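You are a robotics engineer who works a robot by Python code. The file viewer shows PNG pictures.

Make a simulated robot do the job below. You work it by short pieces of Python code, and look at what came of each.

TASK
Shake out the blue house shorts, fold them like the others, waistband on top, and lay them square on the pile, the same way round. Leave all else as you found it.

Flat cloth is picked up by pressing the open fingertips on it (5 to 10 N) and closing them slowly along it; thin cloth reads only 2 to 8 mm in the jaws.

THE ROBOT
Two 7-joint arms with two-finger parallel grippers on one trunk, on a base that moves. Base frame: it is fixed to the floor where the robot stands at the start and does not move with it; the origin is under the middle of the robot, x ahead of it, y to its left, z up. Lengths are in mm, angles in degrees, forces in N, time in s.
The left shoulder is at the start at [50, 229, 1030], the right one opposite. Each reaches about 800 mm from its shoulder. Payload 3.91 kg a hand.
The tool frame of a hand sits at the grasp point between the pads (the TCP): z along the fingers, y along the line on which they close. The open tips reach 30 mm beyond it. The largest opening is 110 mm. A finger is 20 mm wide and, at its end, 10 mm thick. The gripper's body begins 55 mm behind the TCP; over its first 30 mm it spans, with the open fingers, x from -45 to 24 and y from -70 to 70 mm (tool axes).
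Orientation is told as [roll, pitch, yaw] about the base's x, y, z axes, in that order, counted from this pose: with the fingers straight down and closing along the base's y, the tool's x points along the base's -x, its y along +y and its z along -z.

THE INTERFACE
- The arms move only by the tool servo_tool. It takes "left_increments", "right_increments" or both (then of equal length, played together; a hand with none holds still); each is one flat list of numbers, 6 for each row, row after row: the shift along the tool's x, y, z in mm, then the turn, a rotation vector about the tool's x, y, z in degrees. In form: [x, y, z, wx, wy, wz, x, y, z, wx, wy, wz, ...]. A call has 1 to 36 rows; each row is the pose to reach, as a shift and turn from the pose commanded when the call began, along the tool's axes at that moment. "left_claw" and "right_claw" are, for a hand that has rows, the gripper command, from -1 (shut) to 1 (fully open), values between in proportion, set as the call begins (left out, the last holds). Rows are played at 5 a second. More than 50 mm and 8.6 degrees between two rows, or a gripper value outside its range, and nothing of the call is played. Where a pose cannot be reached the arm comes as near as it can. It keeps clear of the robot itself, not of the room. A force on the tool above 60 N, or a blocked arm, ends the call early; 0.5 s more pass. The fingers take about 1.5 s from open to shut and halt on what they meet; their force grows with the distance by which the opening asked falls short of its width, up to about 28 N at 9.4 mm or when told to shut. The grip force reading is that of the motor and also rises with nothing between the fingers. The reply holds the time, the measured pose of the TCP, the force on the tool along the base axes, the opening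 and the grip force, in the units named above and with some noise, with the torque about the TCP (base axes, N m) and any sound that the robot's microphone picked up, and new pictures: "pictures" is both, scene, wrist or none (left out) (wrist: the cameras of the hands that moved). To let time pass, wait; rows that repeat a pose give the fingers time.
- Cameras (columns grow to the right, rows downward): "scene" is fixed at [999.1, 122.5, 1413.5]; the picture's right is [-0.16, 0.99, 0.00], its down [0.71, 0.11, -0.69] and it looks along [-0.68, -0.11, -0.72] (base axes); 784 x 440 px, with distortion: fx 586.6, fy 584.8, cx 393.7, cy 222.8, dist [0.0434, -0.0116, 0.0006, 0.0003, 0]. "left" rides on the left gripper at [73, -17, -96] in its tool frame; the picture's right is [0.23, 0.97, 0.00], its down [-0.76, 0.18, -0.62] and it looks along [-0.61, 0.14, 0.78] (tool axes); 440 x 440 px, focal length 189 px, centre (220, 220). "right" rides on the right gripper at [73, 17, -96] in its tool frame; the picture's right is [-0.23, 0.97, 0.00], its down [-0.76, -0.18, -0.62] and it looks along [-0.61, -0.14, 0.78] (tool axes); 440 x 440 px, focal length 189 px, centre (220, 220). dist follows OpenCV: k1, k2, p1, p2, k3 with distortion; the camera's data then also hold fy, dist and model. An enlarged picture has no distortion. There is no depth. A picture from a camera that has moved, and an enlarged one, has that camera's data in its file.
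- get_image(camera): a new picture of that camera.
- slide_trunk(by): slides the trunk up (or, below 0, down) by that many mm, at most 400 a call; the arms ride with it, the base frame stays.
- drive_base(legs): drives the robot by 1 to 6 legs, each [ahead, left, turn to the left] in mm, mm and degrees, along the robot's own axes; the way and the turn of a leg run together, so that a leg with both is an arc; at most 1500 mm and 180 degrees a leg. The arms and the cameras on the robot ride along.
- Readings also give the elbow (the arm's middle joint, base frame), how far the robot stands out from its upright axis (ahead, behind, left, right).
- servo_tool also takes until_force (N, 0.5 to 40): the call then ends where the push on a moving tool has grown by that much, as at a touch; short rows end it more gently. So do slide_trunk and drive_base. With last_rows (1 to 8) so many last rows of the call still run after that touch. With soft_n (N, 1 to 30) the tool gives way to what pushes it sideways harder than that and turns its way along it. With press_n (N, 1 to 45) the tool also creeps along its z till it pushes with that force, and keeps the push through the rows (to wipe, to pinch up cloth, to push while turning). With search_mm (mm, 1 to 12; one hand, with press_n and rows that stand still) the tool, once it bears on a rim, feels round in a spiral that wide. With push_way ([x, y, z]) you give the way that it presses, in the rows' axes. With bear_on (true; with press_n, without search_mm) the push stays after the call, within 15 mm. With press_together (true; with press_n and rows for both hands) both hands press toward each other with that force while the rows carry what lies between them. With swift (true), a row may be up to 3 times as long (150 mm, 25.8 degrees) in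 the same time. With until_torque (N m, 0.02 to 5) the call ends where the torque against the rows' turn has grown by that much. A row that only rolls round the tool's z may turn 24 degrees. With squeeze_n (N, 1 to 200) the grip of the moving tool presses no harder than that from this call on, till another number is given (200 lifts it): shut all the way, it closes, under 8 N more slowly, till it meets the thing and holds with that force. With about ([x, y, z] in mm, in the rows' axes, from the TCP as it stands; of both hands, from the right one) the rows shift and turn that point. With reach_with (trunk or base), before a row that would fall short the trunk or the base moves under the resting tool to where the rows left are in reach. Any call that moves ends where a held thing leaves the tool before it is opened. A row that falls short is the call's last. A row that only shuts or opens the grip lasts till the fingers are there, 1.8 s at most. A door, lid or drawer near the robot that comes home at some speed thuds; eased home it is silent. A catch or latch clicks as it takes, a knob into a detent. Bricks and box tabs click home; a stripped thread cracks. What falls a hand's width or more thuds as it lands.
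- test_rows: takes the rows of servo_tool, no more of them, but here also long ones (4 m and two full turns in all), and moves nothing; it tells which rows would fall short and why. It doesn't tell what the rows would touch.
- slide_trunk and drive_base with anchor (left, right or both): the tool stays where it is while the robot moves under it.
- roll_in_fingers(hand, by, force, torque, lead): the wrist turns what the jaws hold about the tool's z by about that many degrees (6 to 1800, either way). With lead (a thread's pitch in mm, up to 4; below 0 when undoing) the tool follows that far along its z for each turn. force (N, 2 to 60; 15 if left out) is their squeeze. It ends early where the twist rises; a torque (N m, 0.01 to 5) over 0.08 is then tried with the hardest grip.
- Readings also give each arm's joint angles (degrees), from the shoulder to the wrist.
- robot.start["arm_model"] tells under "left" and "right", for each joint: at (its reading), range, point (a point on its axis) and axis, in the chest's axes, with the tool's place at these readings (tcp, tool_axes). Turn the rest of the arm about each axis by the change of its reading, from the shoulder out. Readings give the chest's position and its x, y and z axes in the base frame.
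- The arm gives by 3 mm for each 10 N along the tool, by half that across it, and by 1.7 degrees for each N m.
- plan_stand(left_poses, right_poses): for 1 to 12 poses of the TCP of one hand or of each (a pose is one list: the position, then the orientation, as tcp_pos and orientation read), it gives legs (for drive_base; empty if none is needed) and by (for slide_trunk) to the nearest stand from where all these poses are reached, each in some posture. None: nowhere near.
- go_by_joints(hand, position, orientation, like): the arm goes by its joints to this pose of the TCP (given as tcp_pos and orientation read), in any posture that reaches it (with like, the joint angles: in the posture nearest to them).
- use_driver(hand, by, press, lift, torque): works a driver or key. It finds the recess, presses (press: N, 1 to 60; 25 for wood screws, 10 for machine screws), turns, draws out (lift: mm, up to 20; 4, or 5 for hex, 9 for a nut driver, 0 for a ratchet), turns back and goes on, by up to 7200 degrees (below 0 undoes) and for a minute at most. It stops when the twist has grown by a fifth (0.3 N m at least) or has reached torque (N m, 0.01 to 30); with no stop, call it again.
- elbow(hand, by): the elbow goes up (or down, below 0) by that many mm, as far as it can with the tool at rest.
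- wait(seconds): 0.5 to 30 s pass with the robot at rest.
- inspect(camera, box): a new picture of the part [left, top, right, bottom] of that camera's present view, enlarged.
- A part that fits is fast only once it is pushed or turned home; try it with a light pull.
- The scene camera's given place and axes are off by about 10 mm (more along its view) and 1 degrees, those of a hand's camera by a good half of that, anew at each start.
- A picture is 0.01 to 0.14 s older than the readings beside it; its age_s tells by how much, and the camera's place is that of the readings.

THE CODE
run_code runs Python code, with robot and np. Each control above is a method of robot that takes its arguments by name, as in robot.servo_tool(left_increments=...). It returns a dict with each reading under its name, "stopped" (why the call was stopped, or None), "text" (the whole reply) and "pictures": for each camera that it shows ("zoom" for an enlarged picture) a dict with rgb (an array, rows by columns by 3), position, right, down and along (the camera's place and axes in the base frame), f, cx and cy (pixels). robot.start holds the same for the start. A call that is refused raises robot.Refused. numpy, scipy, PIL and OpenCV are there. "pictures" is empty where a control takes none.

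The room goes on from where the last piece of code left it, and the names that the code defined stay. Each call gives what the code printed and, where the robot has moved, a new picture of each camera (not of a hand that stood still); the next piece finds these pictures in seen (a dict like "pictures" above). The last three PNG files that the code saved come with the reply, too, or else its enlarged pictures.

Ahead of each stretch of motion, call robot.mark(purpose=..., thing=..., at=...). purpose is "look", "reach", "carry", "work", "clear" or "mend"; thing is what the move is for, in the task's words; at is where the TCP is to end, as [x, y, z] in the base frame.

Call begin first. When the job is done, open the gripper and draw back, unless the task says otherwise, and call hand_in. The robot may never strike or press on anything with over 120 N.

Request:
begin()

```text
The code runs in /workdir/runs/start0.
clock: 0.0
left_tcp_pos: [448.2, 194.7, 1017.2]
left_orientation: [0.0, 0.1, 0.0]
left_contact_force: [-0.2, -0.2, -0.7]
left_wrist_torque: [0.01, 0.04, -0.04]
left_finger_gap: 109.8
left_grip_force: 0.0
left_joint angles: [99.2, 40.6, -69.6, 96.2, 100.7, -115.2, 59.2]
left_elbow: [294.0, 414.6, 1074.2]
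right_tcp_pos: [386.6, -156.4, 1012.5]
right_orientation: [0.0, 0.0, 0.0]
right_contact_force: [0.8, -0.8, -0.2]
right_wrist_torque: [0.0, 0.01, -0.01]
right_finger_gap: 110.0
right_grip_force: 0.1
right_joint angles: [97.1, 39.3, -65.3, 109.6, -73.8, 115.2, -104.9]
right_elbow: [298.7, -409.5, 1070.3]
trunk travel left (down, up): [-250.0, 253.0]
robot x, y, heading: [0.8, -1.4, 0.1]
stands out: [495.0, 295.0, 487.0, 480.0]
chest position: [-0.7, -0.7, 1030.2]
chest axes: [[1.0, 0.0, 0.0], [0.0, 1.0, 0.0], [0.0, 0.0, 1.0]]
at 0 s; pictures: scene, right, left
```

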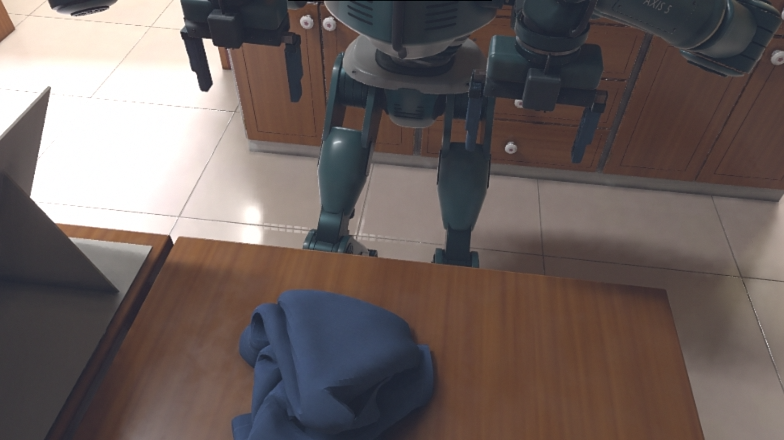

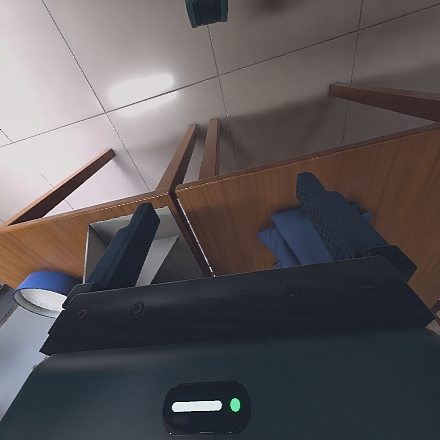

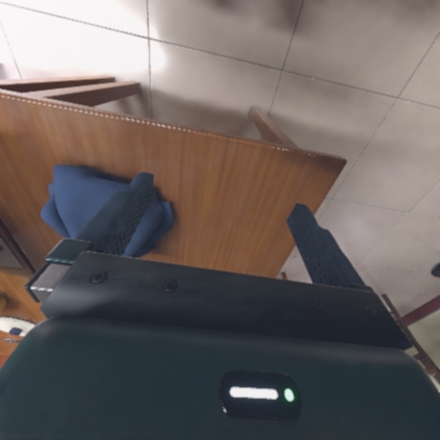

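```python
import json
from PIL import Image
s=robot.start
print(s.keys())
print(s['arm_model'])
for k,p in s['pictures'].items():
    print(k,{a:(b if a!='rgb' else b.shape) for a,b in p.items()})
    Image.fromarray(p['rgb']).resize((p['rgb'].shape[1]*2,p['rgb'].shape[0]*2),Image.LANCZOS).save(f'st_{k}.png')
```

```text
dict_keys(['stopped', 'text', 'clock', 'left_tcp_pos', 'left_orientation', 'left_contact_force', 'left_wrist_torque', 'left_finger_gap', 'left_grip_force', 'left_joint angles', 'left_elbow', 'right_tcp_pos', 'right_orientation', 'right_contact_force', 'right_wrist_torque', 'right_finger_gap', 'right_grip_force', 'right_joint angles', 'right_elbow', 'trunk travel left (down, up)', 'robot x, y, heading', 'stands out', 'chest position', 'chest axes', 'pictures', 'arm_model'])
{'left': {'at': [99.2, 40.63, -69.63, 96.19, 100.74, -115.17, 59.24], 'range': [[-66.0, 170.0], [-23.0, 147.0], [-147.0, 147.0], [2.0, 144.0], [-164.0, 164.0], [-115.0, 115.0], [-172.0, 172.0]], 'point': [[50.0, 164.6, 0.0], [50.0, 229.0, 0.0], [119.7, 289.6, 11.3], [293.2, 416.6, 46.4], [353.7, 353.4, 90.6], [448.2, 194.8, 177.4], [448.2, 194.8, 122.4]], 'axis': [[0.0, -1.0, 0.0], [-0.1598, 0.0, 0.9871], [-0.7491, -0.6512, -0.1213], [0.3736, -0.2641, -0.8892], [-0.4631, 0.7775, -0.4255], [-0.8593, -0.5115, 0.0006], [0.0004, 0.0005, 1.0]], 'slides': [False, False, False, False, False, False, False], 'tcp': [448.1, 194.7, -12.6], 'tool_axes': [[-1.0, -0.0001, 0.0004], [-0.0001, 1.0, -0.0005], [-0.0004, -0.0005, -1.0]]}, 'right': {'at': [97.12, 39.34, -65.35, 109.58, -73.77, 115.16, -104.9], 'range': [[-66.0, 170.0], [-23.0, 147.0], [-147.0, 147.0], [2.0, 144.0], [-164.0, 164.0], [-115.0, 115.0], [-172.0, 172.0]], 'point': [[50.0, -164.6, 0.0], [50.0, -229.0, 0.0], [121.4, -288.0, 8.9],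 [298.3, -411.5, 39.4], [338.6, -334.7, 85.3], [386.1, -156.3, 172.0], [386.1, -156.3, 117.0]], 'axis': [[0.0, -1.0, 0.0], [0.124, 0.0, -0.9923], [0.7674, -0.634, 0.0959], [-0.3751, -0.3226, 0.869], [0.2328, 0.8747, 0.4252], [-0.9663, 0.2573, 0.0], [0.0, 0.0, -1.0]], 'slides': [False, False, False, False, False, False, False], 'tcp': [386.1, -156.3, -18.0], 'tool_axes': [[-1.0, 0.0001, 0.0], [0.0001, 1.0, 0.0], [0.0, 0.0, -1.0]]}}
scene {'position': array([ 999.1,  122.5, 1413.5]), 'right': array([-0.1571,  0.9876,  0.    ]), 'down': array([ 0.712 ,  0.1133, -0.693 ]), 'along': array([-0.6844, -0.1089, -0.7209]), 'f': 586.6, 'cx': 393.7, 'cy': 222.8, 'fy': 584.8, 'dist': array([ 0.0434, -0.0116,  0.0006,  0.0003,  0.    ]), 'model': 'radial', 'age_s': 0.105, 'rgb': (440, 784, 3)}
right {'position': array([ 313.5, -140.8, 1108.1]), 'right': array([ 0.2265,  0.974 , -0.0014]), 'down': array([ 0.7619, -0.1762,  0.6232]), 'along': array([ 0.6068, -0.1422, -0.782 ]), 'f': 188.7, 'cx': 220.0, 'cy': 220.0, 'age_s': 0.026, 'rgb': (440, 440, 3)}
left {'position': array([ 376.3,  179.6, 1113.1]), 'right': array([-2.289e-01,  9.734e-01, -4.000e-04]), 'down': array([0.7621, 0.1794, 0.6221]), 'along': array([ 0.6057,  0.1421, -0.783 ]), 'f': 188.7, 'cx': 220.0, 'cy': 220.0, 'age_s': 0.03, 'rgb': (440, 440, 3)}
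at 0 s; pictures: st_scene.png, st_right.png, st_left.png
```

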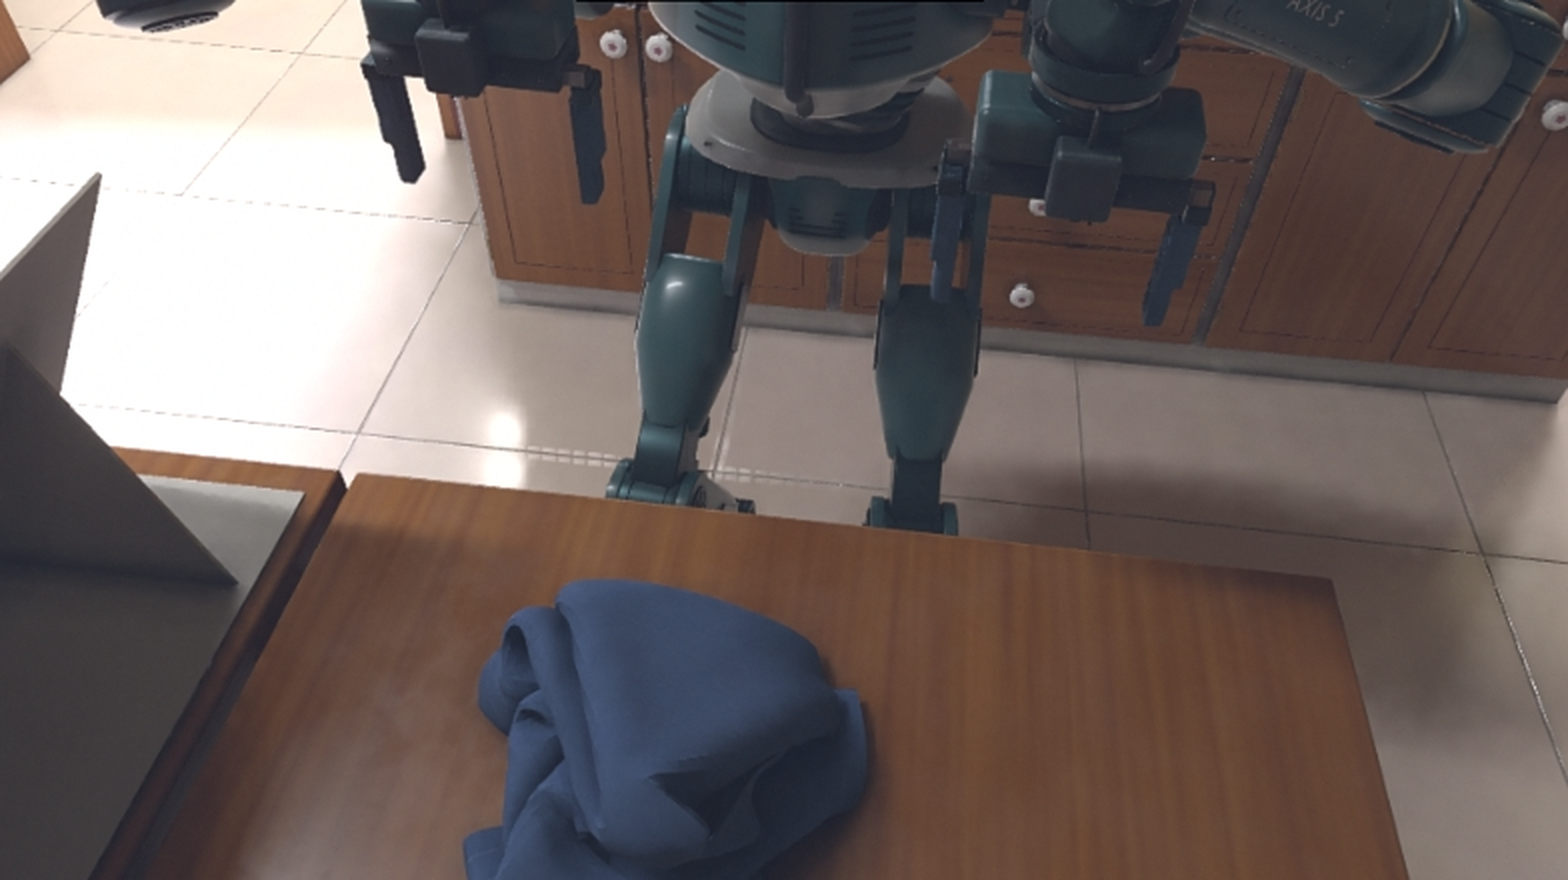

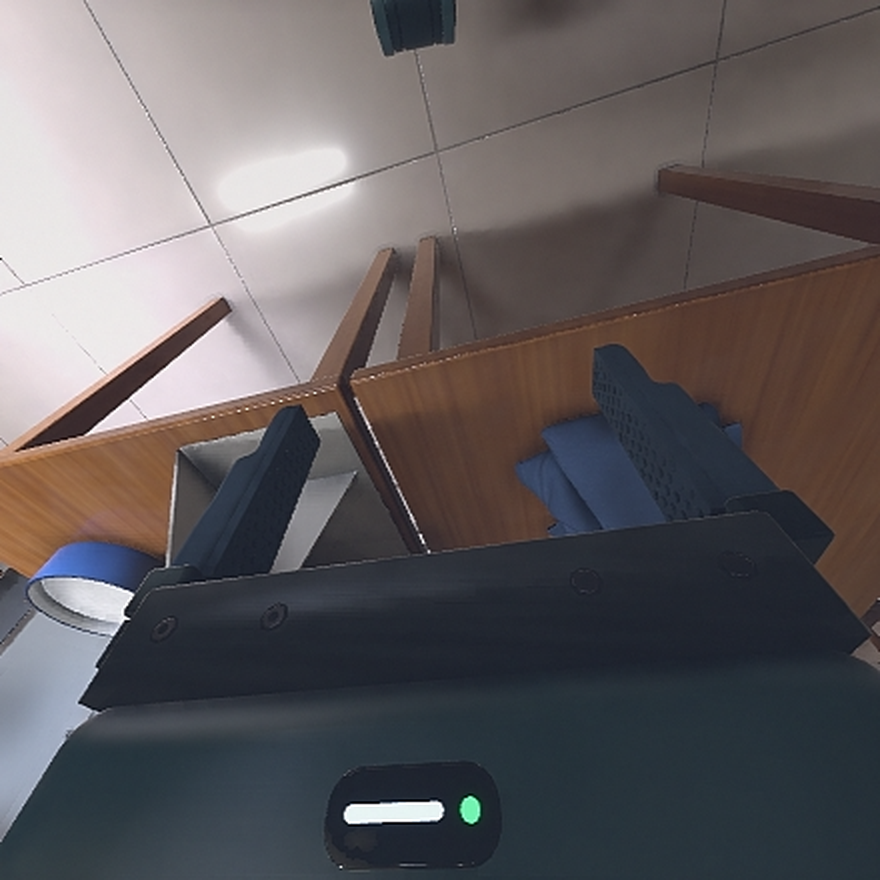

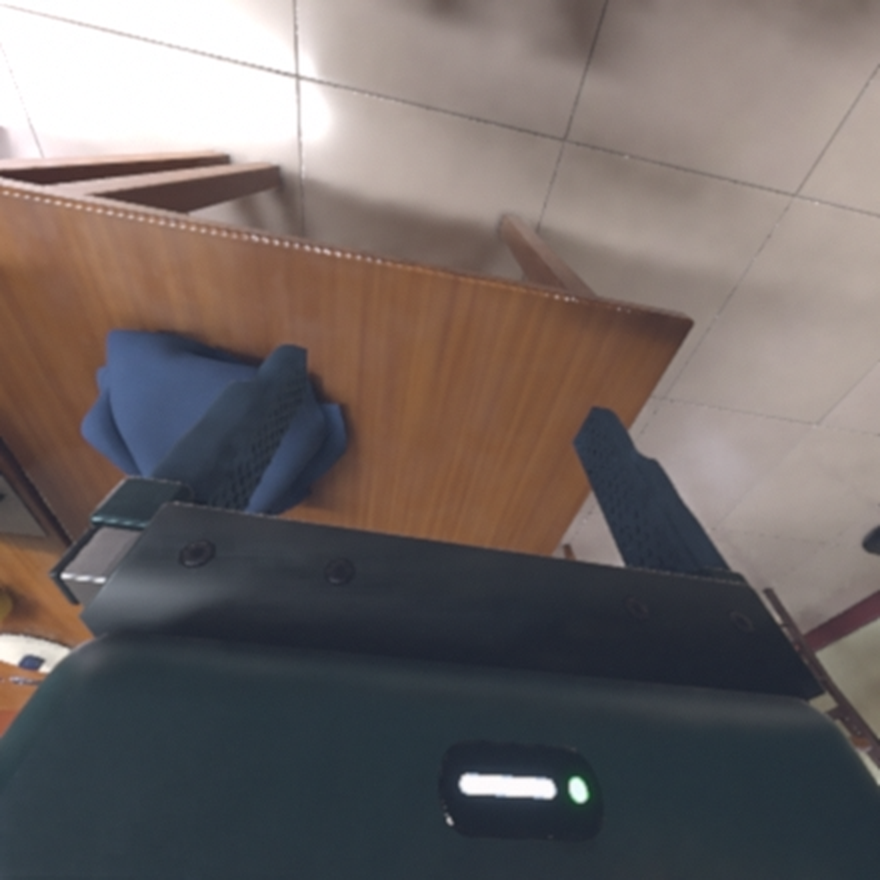

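```python
import cv2
from scipy.spatial.transform import Rotation as Rot
np.set_printoptions(precision=1,suppress=True)
def ray(p,u,v):
    f=p['f']; fy=p.get('fy',f)
    if p.get('dist') is not None:
        K=np.array([[f,0,p['cx']],[0,fy,p['cy']],[0,0,1]])
        x,y=cv2.undistortPoints(np.array([[[u,v]]],float),K,np.array(p['dist'],float))[0,0]
    else:
        x,y=(u-p['cx'])/f,(v-p['cy'])/fy
    d=np.array(p['along'])+x*np.array(p['right'])+y*np.array(p['down'])
    return np.array(p['position'],float),d/np.linalg.norm(d)
def onz(p,u,v,z):
    o,d=ray(p,u,v); return o+d*(z-o[2])/d[2]
def tri(*obs):
    A=np.zeros((3,3));b=np.zeros(3);rs=[]
    for p,u,v in obs:
        o,d=ray(p,u,v);M=np.eye(3)-np.outer(d,d);A+=M;b+=M@o;rs.append((o,M))
    X=np.linalg.solve(A,b)
    return X,[round(float(np.linalg.norm(M@(X-o))),1) for o,M in rs]
def proj(p,X):
    X=np.atleast_2d(np.array(X,float))-p['position']
    z=X@p['along'];x=X@p['right']/z;y=X@p['down']/z
    if p.get('dist') is not None:
        k1,k2,p1,p2,k3=p['dist'];r2=x*x+y*y;c=1+k1*r2+k2*r2*r2+k3*r2**3
        x,y=x*c+2*p1*x*y+p2*(r2+2*x*x),y*c+p1*(r2+2*y*y)+2*p2*x*y
    return np.stack([p['f']*x+p['cx'],p.get('fy',p['f'])*y+p['cy']],1)
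P0=s['pictures']
print(tri((P0['scene'],177,237),(P0['right'],176,188)))
print(tri((P0['scene'],666,290),(P0['left'],346,160)))
print(tri((P0['scene'],170,236),(P0['right'],169,190)))
print(tri((P0['scene'],152,246),(P0['right'],168,207)))
print(tri((P0['scene'],49,87),(P0['right'],178,236)))
print(tri((P0['scene'],430,345),(P0['left'],171,203)))
r=robot.inspect(camera='right',box=[0,170,240,400]);Image.fromarray(r['pictures']['zoom']['rgb']).save('a.png')
r=robot.inspect(camera='left',box=[0,220,150,370]);Image.fromarray(r['pictures']['zoom']['rgb']).save('b.png')
r=robot.inspect(camera='scene',box=[200,260,480,440]);Image.fromarray(r['pictures']['zoom']['rgb']).save('c.png')
```

```text
(array([ 474.4, -274.4,  777.2]), [6.7, 6.7])
(array([450.4, 420.8, 773.3]), [11.1, 11.1])
(array([ 474.4, -287.3,  777.7]), [4.6, 4.6])
(array([ 505.4, -298.6,  788.6]), [3.1, 3.1])
(array([ 475.5, -286.8,  991. ]), [80.7, 80.7])
(array([606.8, 117.7, 788.4]), [12.8, 12.8])
at 0 s; pictures: a.png, b.png, c.png
```

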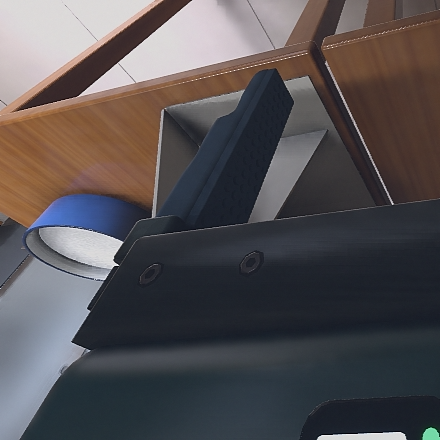

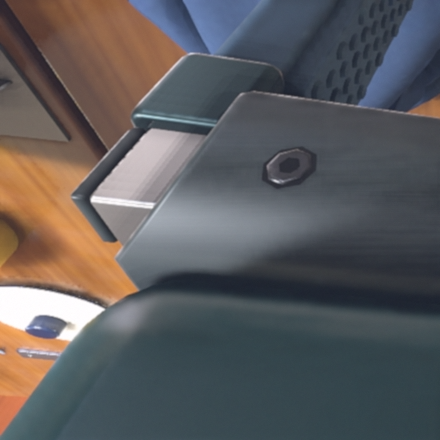

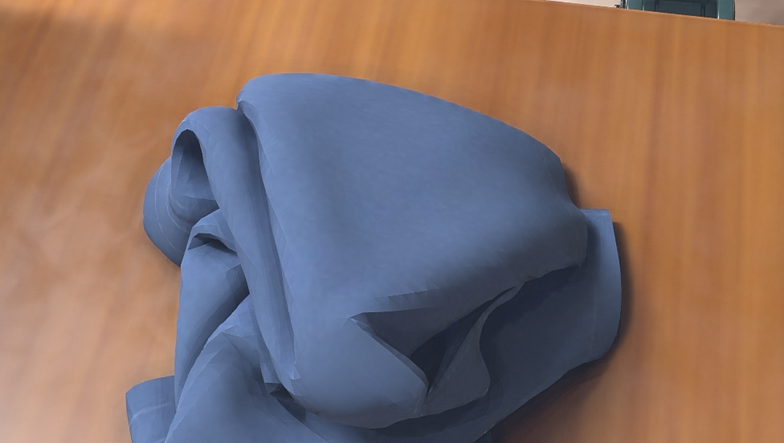

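```python
R0=np.diag([-1.,1,-1])
def RO(o): return Rot.from_euler('xyz',o,degrees=True).as_matrix()@R0
def OR(R): return Rot.from_matrix(R@R0.T).as_euler('xyz',degrees=True)
last=dict(robot.start)
def upd(r):
    global last
    for k,v in r.items():
        if k!='pictures': last[k]=v
    return r
def pose(h): return np.array(last[h+'_tcp_pos'],float),RO(last[h+'_orientation'])
def show(r=None):
    r=r or last
    print('t',r.get('clock'),'stopped',r.get('stopped'))
    for h in('left','right'):
        if h+'_tcp_pos' in r: print(' ',h,r[h+'_tcp_pos'],r[h+'_orientation'],'F',r[h+'_contact_force'],'gap',r[h+'_finger_gap'],'grip',r[h+'_grip_force'],'q',r[h+'_joint angles'],'el',r[h+'_elbow'])
def rows_of(h,poses,start=None):
    p0,Ra=start or pose(h);out=[]
    for p,R in poses:
        out+=list(Ra.T@(np.array(p,float)-p0))+list(Rot.from_matrix(Ra.T@R).as_rotvec(degrees=True))
    return [round(float(x),2) for x in out]
def asR(o):
    o=np.array(o,float); return o if o.shape==(3,3) else RO(o)
def path(h,wps,n=None,step=40,ang=7,ease=True,start=None):
    # wps: list of (pos, orientation); returns n poses along the polyline, smoothed at the corners
    pts=[start or pose(h)]+[(np.array(p,float),asR(o)) for p,o in wps]
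    L=[max(np.linalg.norm(b[0]-a[0])/step,np.degrees(Rot.from_matrix(a[1].T@b[1]).magnitude())/ang,1e-6) for a,b in zip(pts,pts[1:])]
    T=np.r_[0,np.cumsum(L)]
    if n is None: n=max(1,int(np.ceil(T[-1]+(1.5 if ease and T[-1]>1.5 else 0))))
    if ease and n>3:
        w=np.ones(n);w[0]=0.55;w[-1]=0.4;w[-2]=0.8
    else: w=np.ones(n)
    ts=np.cumsum(w)/w.sum()*T[-1];out=[]
    for t in ts:
        i=min(np.searchsorted(T,t,side='right')-1,len(L)-1);a=min(1,(t-T[i])/L[i])
        A,B=pts[i],pts[i+1]
        out.append((A[0]+a*(B[0]-A[0]),A[1]@Rot.from_rotvec(a*Rot.from_matrix(A[1].T@B[1]).as_rotvec()).as_matrix()))
    return out
def build(left=None,right=None,**k):
    d={h:w for h,w in(('left',left),('right',right)) if w is not None}
    n=k.pop('n',None) or max(len(path(h,w,**k)) for h,w in d.items())
    return {h+'_increments':rows_of(h,path(h,w,n=n,**k)) for h,w in d.items()}
def move(left=None,right=None,step=40,ang=7,n=None,ease=True,hold=0,**kw):
    a=build(left,right,step=step,ang=ang,n=n,ease=ease)
    for k in a: a[k]=a[k]+a[k][-6:]*hold
    r=upd(robot.servo_tool(**a,**kw));show(r);return r
def test(left=None,right=None,**k):
    r=robot.test_rows(**build(left,right,**k));print(r['text']);return r
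def save(p,name,k=2):
    im=Image.fromarray(p['rgb']);im.resize((int(im.width*k),int(im.height*k)),Image.LANCZOS).save(name)
def pic(cam): return robot.get_image(camera=cam)['pictures'][cam]
def zoom(cam,box): return robot.inspect(camera=cam,box=[int(b) for b in box])['pictures']['zoom']
W=[([500,-100,1080],[0,-30,0])]
test(right=W)
robot.mark(purpose='look',thing='the pile and the blue house shorts',at=[500,-100,1080])
r=move(right=W)
A1=pic('right');save(A1,'a.png')
```

```text
every row is in reach
t 1.9 stopped None
  left [448.2, 194.7, 1017.2] [0.0, 0.1, 0.0] F [-0.6, -0.3, -0.7] gap 109.8 grip 0.0 q [99.2, 40.6, -69.6, 96.2, 100.7, -115.2, 59.2] el [294.0, 414.6, 1074.2]
  right [499.7, -100.2, 1079.6] [0.0, -30.0, -0.3] F [-0.1, 0.1, 0.0] gap 110.0 grip 0.0 q [115.2, 29.9, -82.4, 97.1, -93.6, 95.8, -113.1] el [301.2, -367.6, 1150.0]
at 2 s; pictures: scene, right, a.png
```

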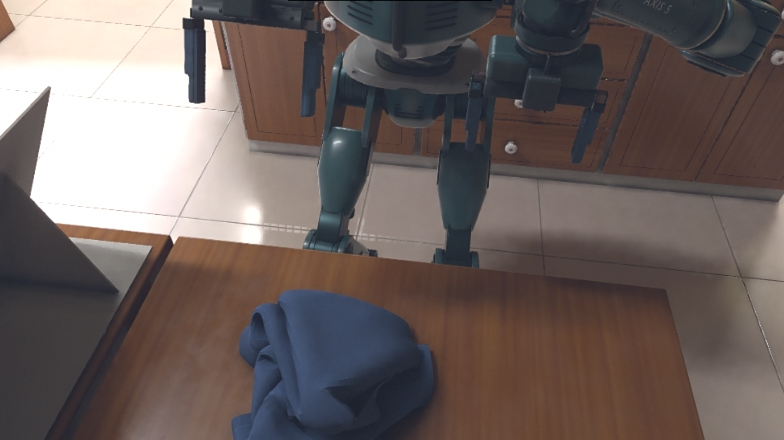

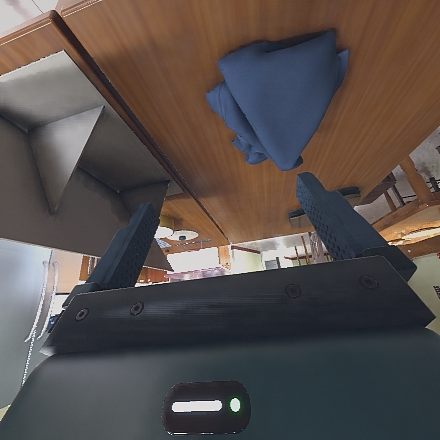

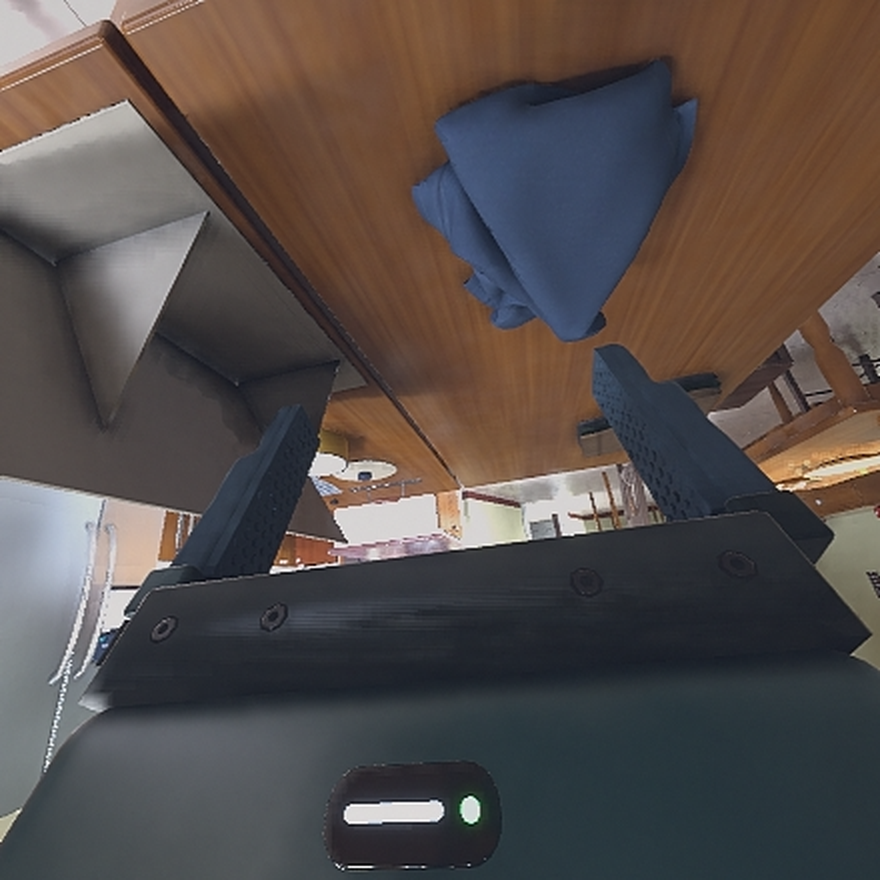

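```python
def saveR(p,name,k=2):
    im=Image.fromarray(p['rgb']).rotate(180);im.resize((int(im.width*k),int(im.height*k)),Image.LANCZOS).save(name)
Z=zoom('right',[270,160,390,260]);saveR(Z,'a.png')
Z2=zoom('right',[190,10,370,190]);saveR(Z2,'b.png')
for u,v in[(290,212),(291,226),(360,189),(360,198),(229,245),(312,232),(440,125),(63,14),(181,190)]:
    print((u,v),onz(A1,u,v,775))
def ortho(p,x0,x1,y0,y1,z,k=1.0,grid=100):
    # top view: up = +x, left = +y
    xs=np.arange(x1,x0,-1/k);ys=np.arange(y1,y0,-1/k)
    X,Y=np.meshgrid(xs,ys,indexing='ij')
    pts=np.stack([X.ravel(),Y.ravel(),np.full(X.size,z)],1)
    uv=proj(p,pts).reshape(*X.shape,2).astype(np.float32)
    uv[((pts-p['position'])@p['along']).reshape(X.shape)<=0]=-10
    im=cv2.remap(p['rgb'],uv[...,0],uv[...,1],cv2.INTER_CUBIC)
    if grid:
        for x in range(int(np.ceil(x0/grid))*grid,int(x1),grid):
            j=int((x1-x)*k);im[j:j+1,::4]=(255,255,0);cv2.putText(im,str(x),(2,j-2),0,0.4,(255,255,0),1)
        for y in range(int(np.ceil(y0/grid))*grid,int(y1),grid):
            j=int((y1-y)*k);im[::4,j:j+1]=(255,255,0);cv2.putText(im,str(y),(j+2,12),0,0.4,(255,255,0),1)
    return im
Image.fromarray(ortho(A1,400,1900,-500,700,775,0.7)).save('c.png')
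```

```text
(290, 212) [1314.5  128.8  775. ]
(291, 226) [1557.5  168.   775. ]
(360, 189) [1192.1  399.7  775. ]
(360, 198) [1295.7  445.7  775. ]
(229, 245) [1778.1 -257.6  775. ]
(312, 232) [1791.3  347.4  775. ]
(440, 125) [874.6 453.7 775. ]
(63, 14) [ 478.2 -264.1  775. ]
(181, 190) [ 919.4 -288.4  775. ]
at 2 s; pictures: a.png, b.png, c.png
```

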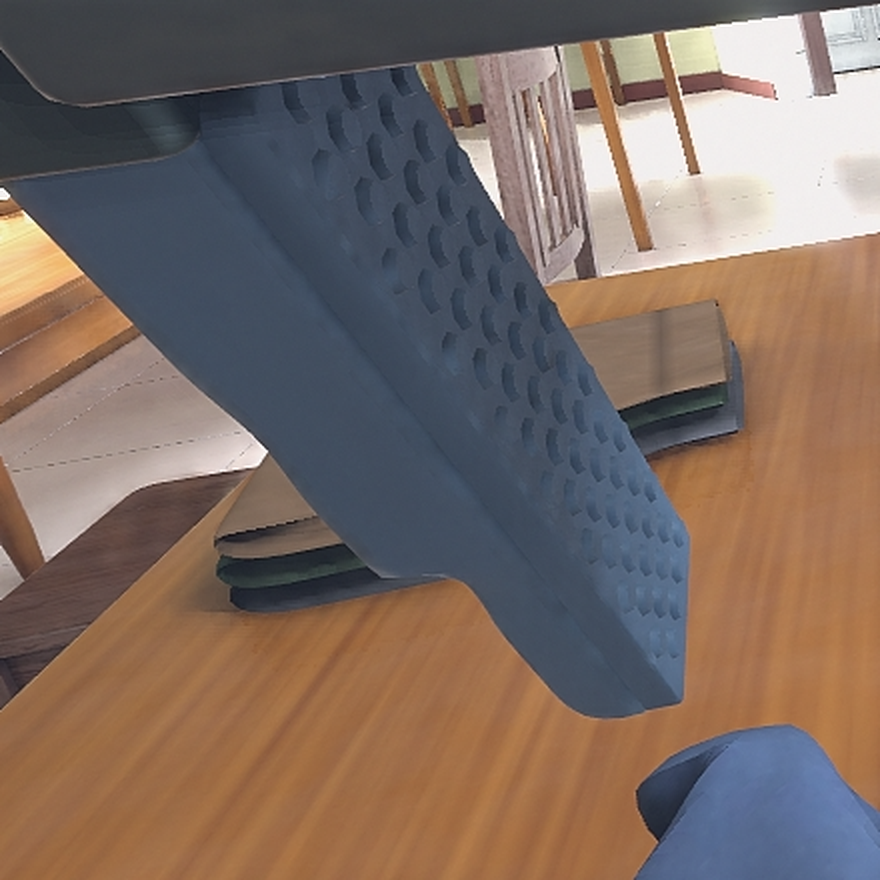

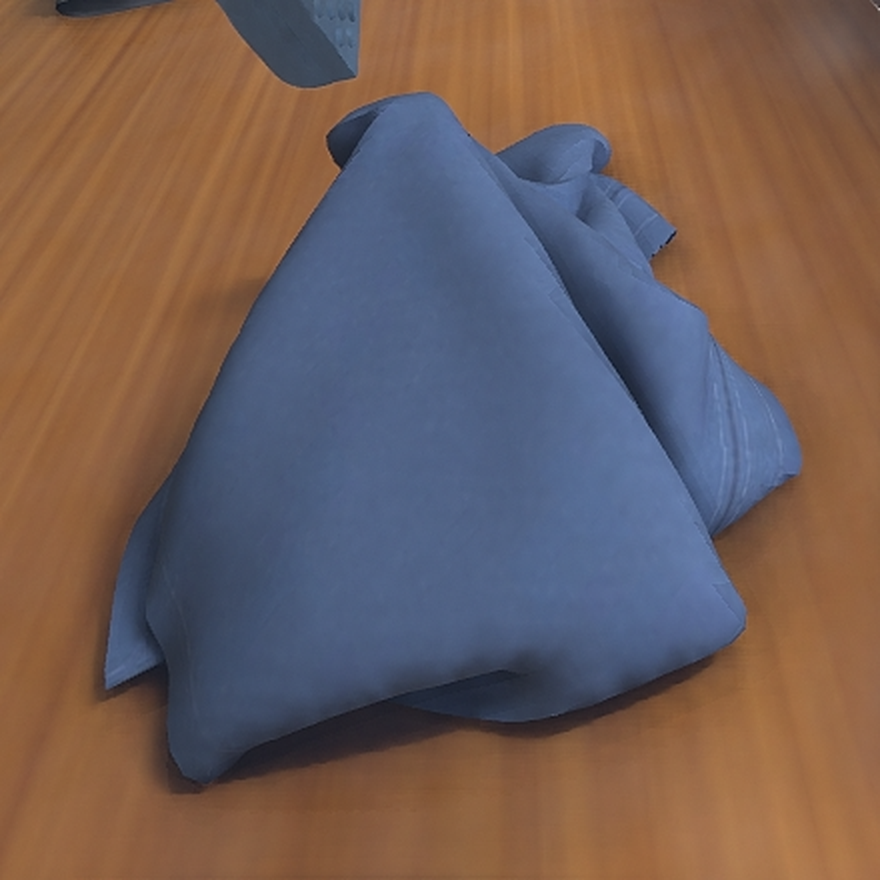

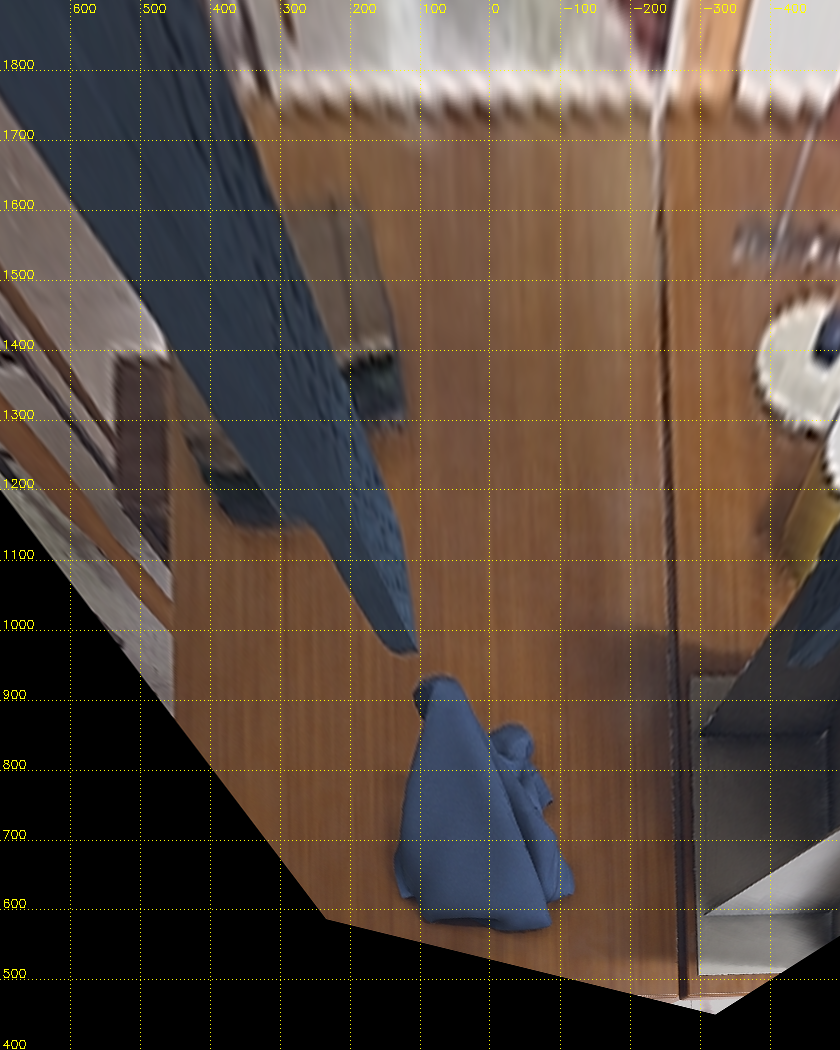

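```python
Z=zoom('right',[310,110,440,280]);saveR(Z,'a.png')
Z2=zoom('left',[260,150,440,440]);saveR(Z2,'b.png')
Z3=zoom('right',[0,20,230,290]);saveR(Z3,'c.png')
```

```text
at 2 s; pictures: a.png, b.png, c.png
```

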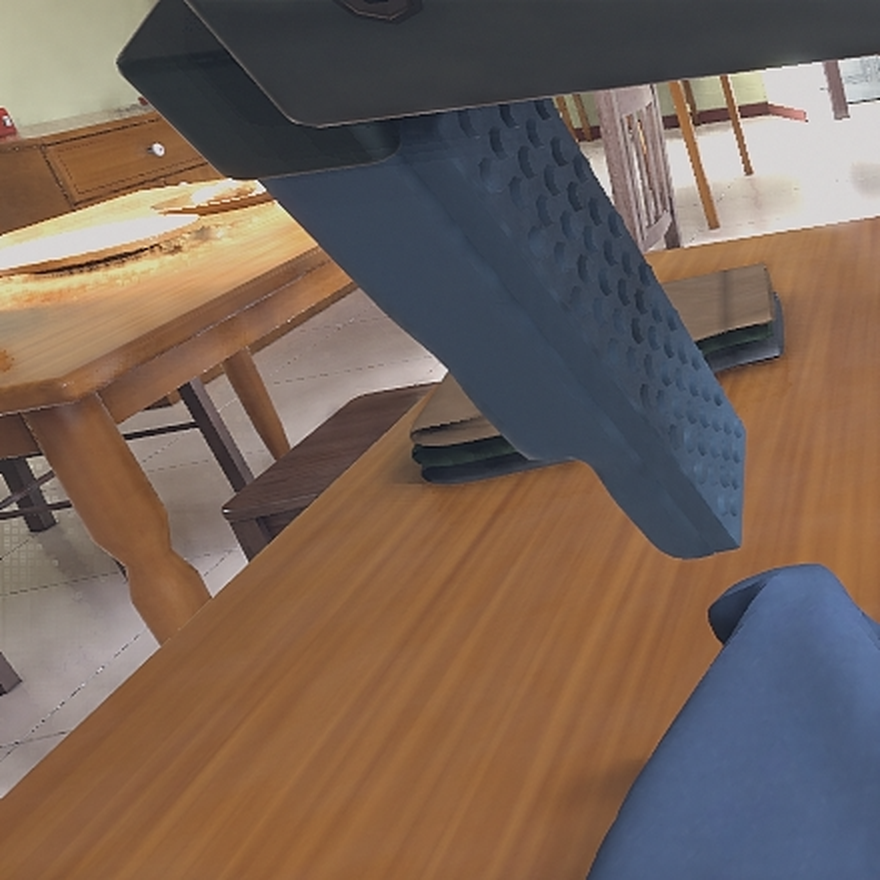

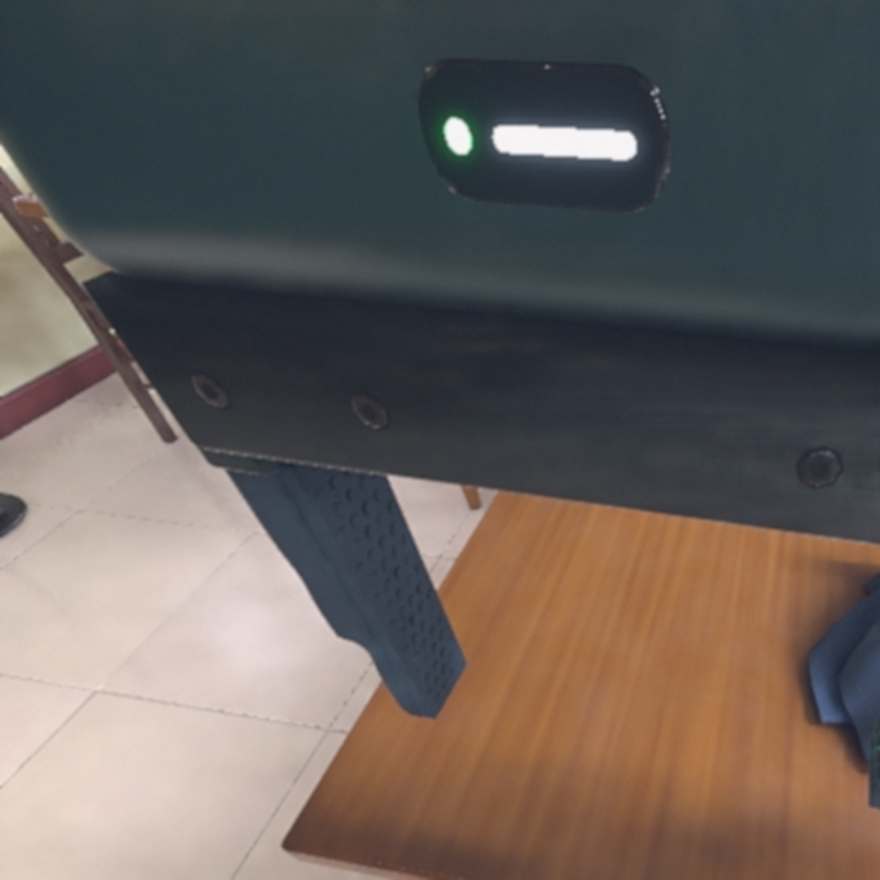

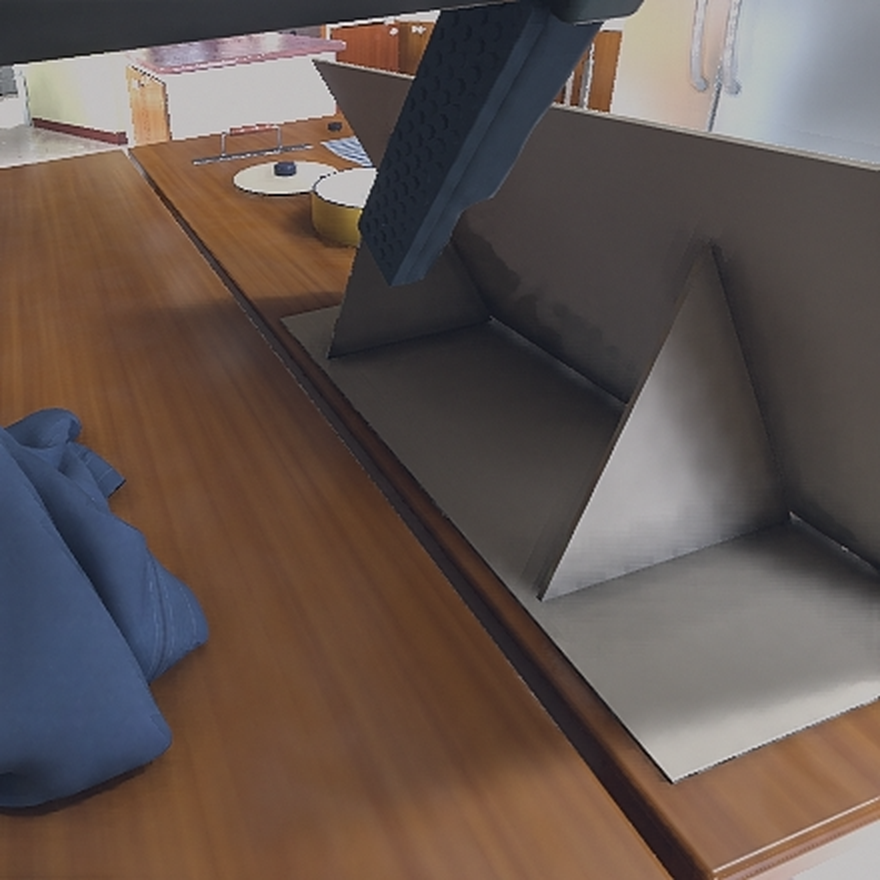

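```python
print('stand top near',tri((P0['scene'],49,87),(P0['right'],89,223)))
def zr(Z,u,v,k=2): # pixel in the rotated, enlarged picture -> ray pixel
    H,W=Z['rgb'].shape[:2];return W-1-u/k+0.25,H-1-v/k+0.25
print('stand top far z1080',onz(Z3,*zr(Z3,313,60),1060))
for nm,(u,v) in dict(leg=(472,505),ladder=(168,440),blk=(15,515)).items(): print(nm,onz(Z2,*zr(Z2,u,v),0))
for nm,(u,v,z) in dict(dcorner=(50,390,760),d2=(330,245,760),leg2=(290,460,0),bench=(225,512,450),bench2=(355,397,450),chair=(5,690,0)).items(): print(nm,onz(Z,*zr(Z,u,v),z))
Image.fromarray(ortho(P0['left'],-500,2500,-500,3000,0,0.25,500)).save('a.png')
Image.fromarray(ortho(P0['scene'],-1500,1000,-1500,1500,0,0.3,500)).save('b.png')
```

```text
stand top near (array([ 429.6, -374.1,  956.2]), [49.1, 49.1])
stand top far z1080 [ 806.2 -270.8 1060. ]
leg [1735.5 1135.9    0. ]
ladder [1841.3 2373.3    0. ]
blk [1359.  2509.6    0. ]
dcorner [1645.3  994.9  760. ]
d2 [2234.2  998.7  760. ]
leg2 [3187.5 1879.1    0. ]
bench [1909.1 1097.3  450. ]
bench2 [2324.1 1120.7  450. ]
chair [2287.6 1889.1    0. ]
at 2 s; pictures: a.png, b.png
```

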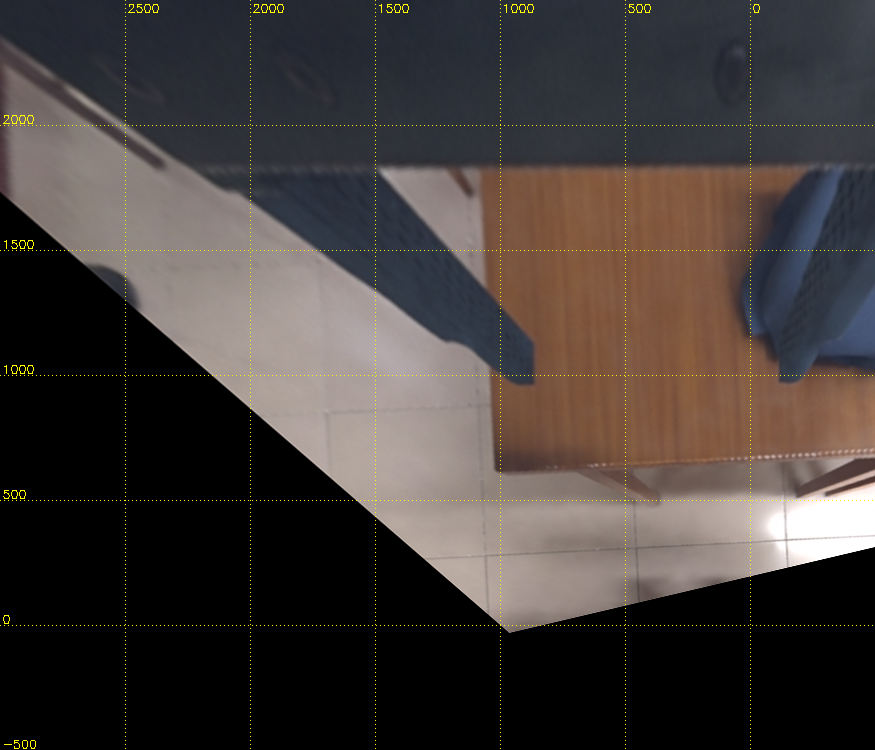

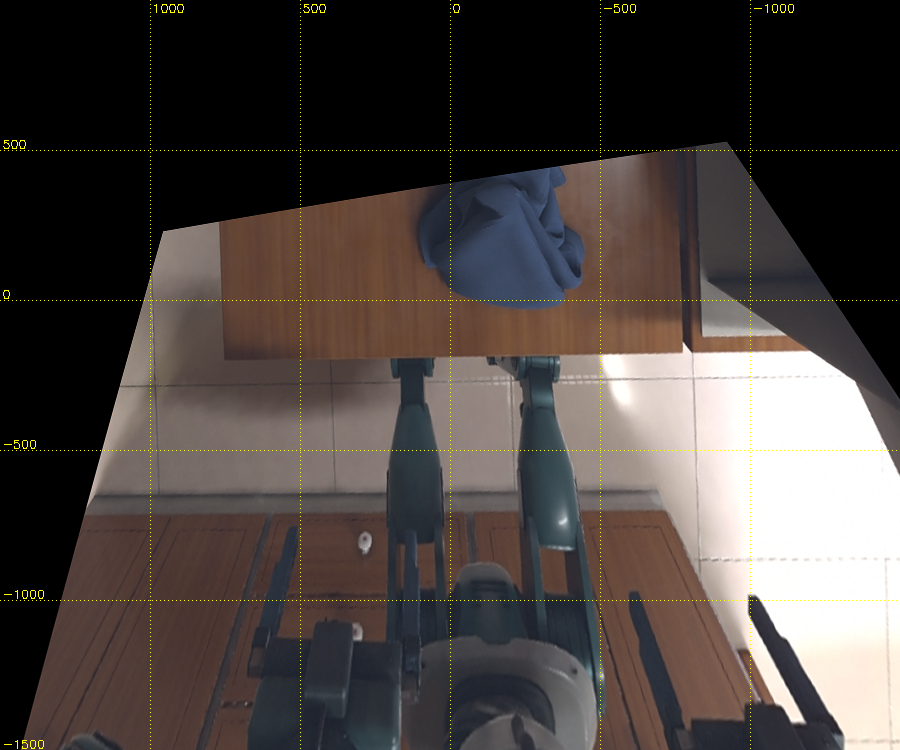

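```python
print('apex',tri((P0['scene'],5,174),(A1,53,213)),'front',tri((P0['scene'],118,292),(A1,104,106)),'corner',tri((P0['scene'],152,246),(A1,64,50)))
print('table corner',tri((P0['scene'],177,237),(A1,63,14),(P0['right'],176,188)))
o,d=ray(P0['scene'],49,87);oa,d1=ray(A1,0,238);_,d2=ray(A1,173,270);n=np.cross(d1,d2);print('top corner',o+d*((oa-o)@n)/(d@n))
Za=zoom('right',[198,75,298,175]);saveR(Za,'a.png')
Zb=zoom('scene',[210,285,340,375]);save(Zb,'b.png',1.5)
Zc=zoom('scene',[210,360,340,440]);save(Zc,'c.png',1.5)
```

```text
apex (array([ 590.8, -362.4,  987.2]), [3.1, 3.1]) front (array([ 589.1, -304.4,  787.9]), [5.4, 5.4]) corner (array([ 505.7, -296.1,  787.3]), [6.0, 6.0])
table corner (array([ 476.2, -270.8,  776.6]), [9.9, 7.1, 4.4])
top corner [ 499.5 -344.4 1042.3]
at 2 s; pictures: a.png, b.png, c.png
```

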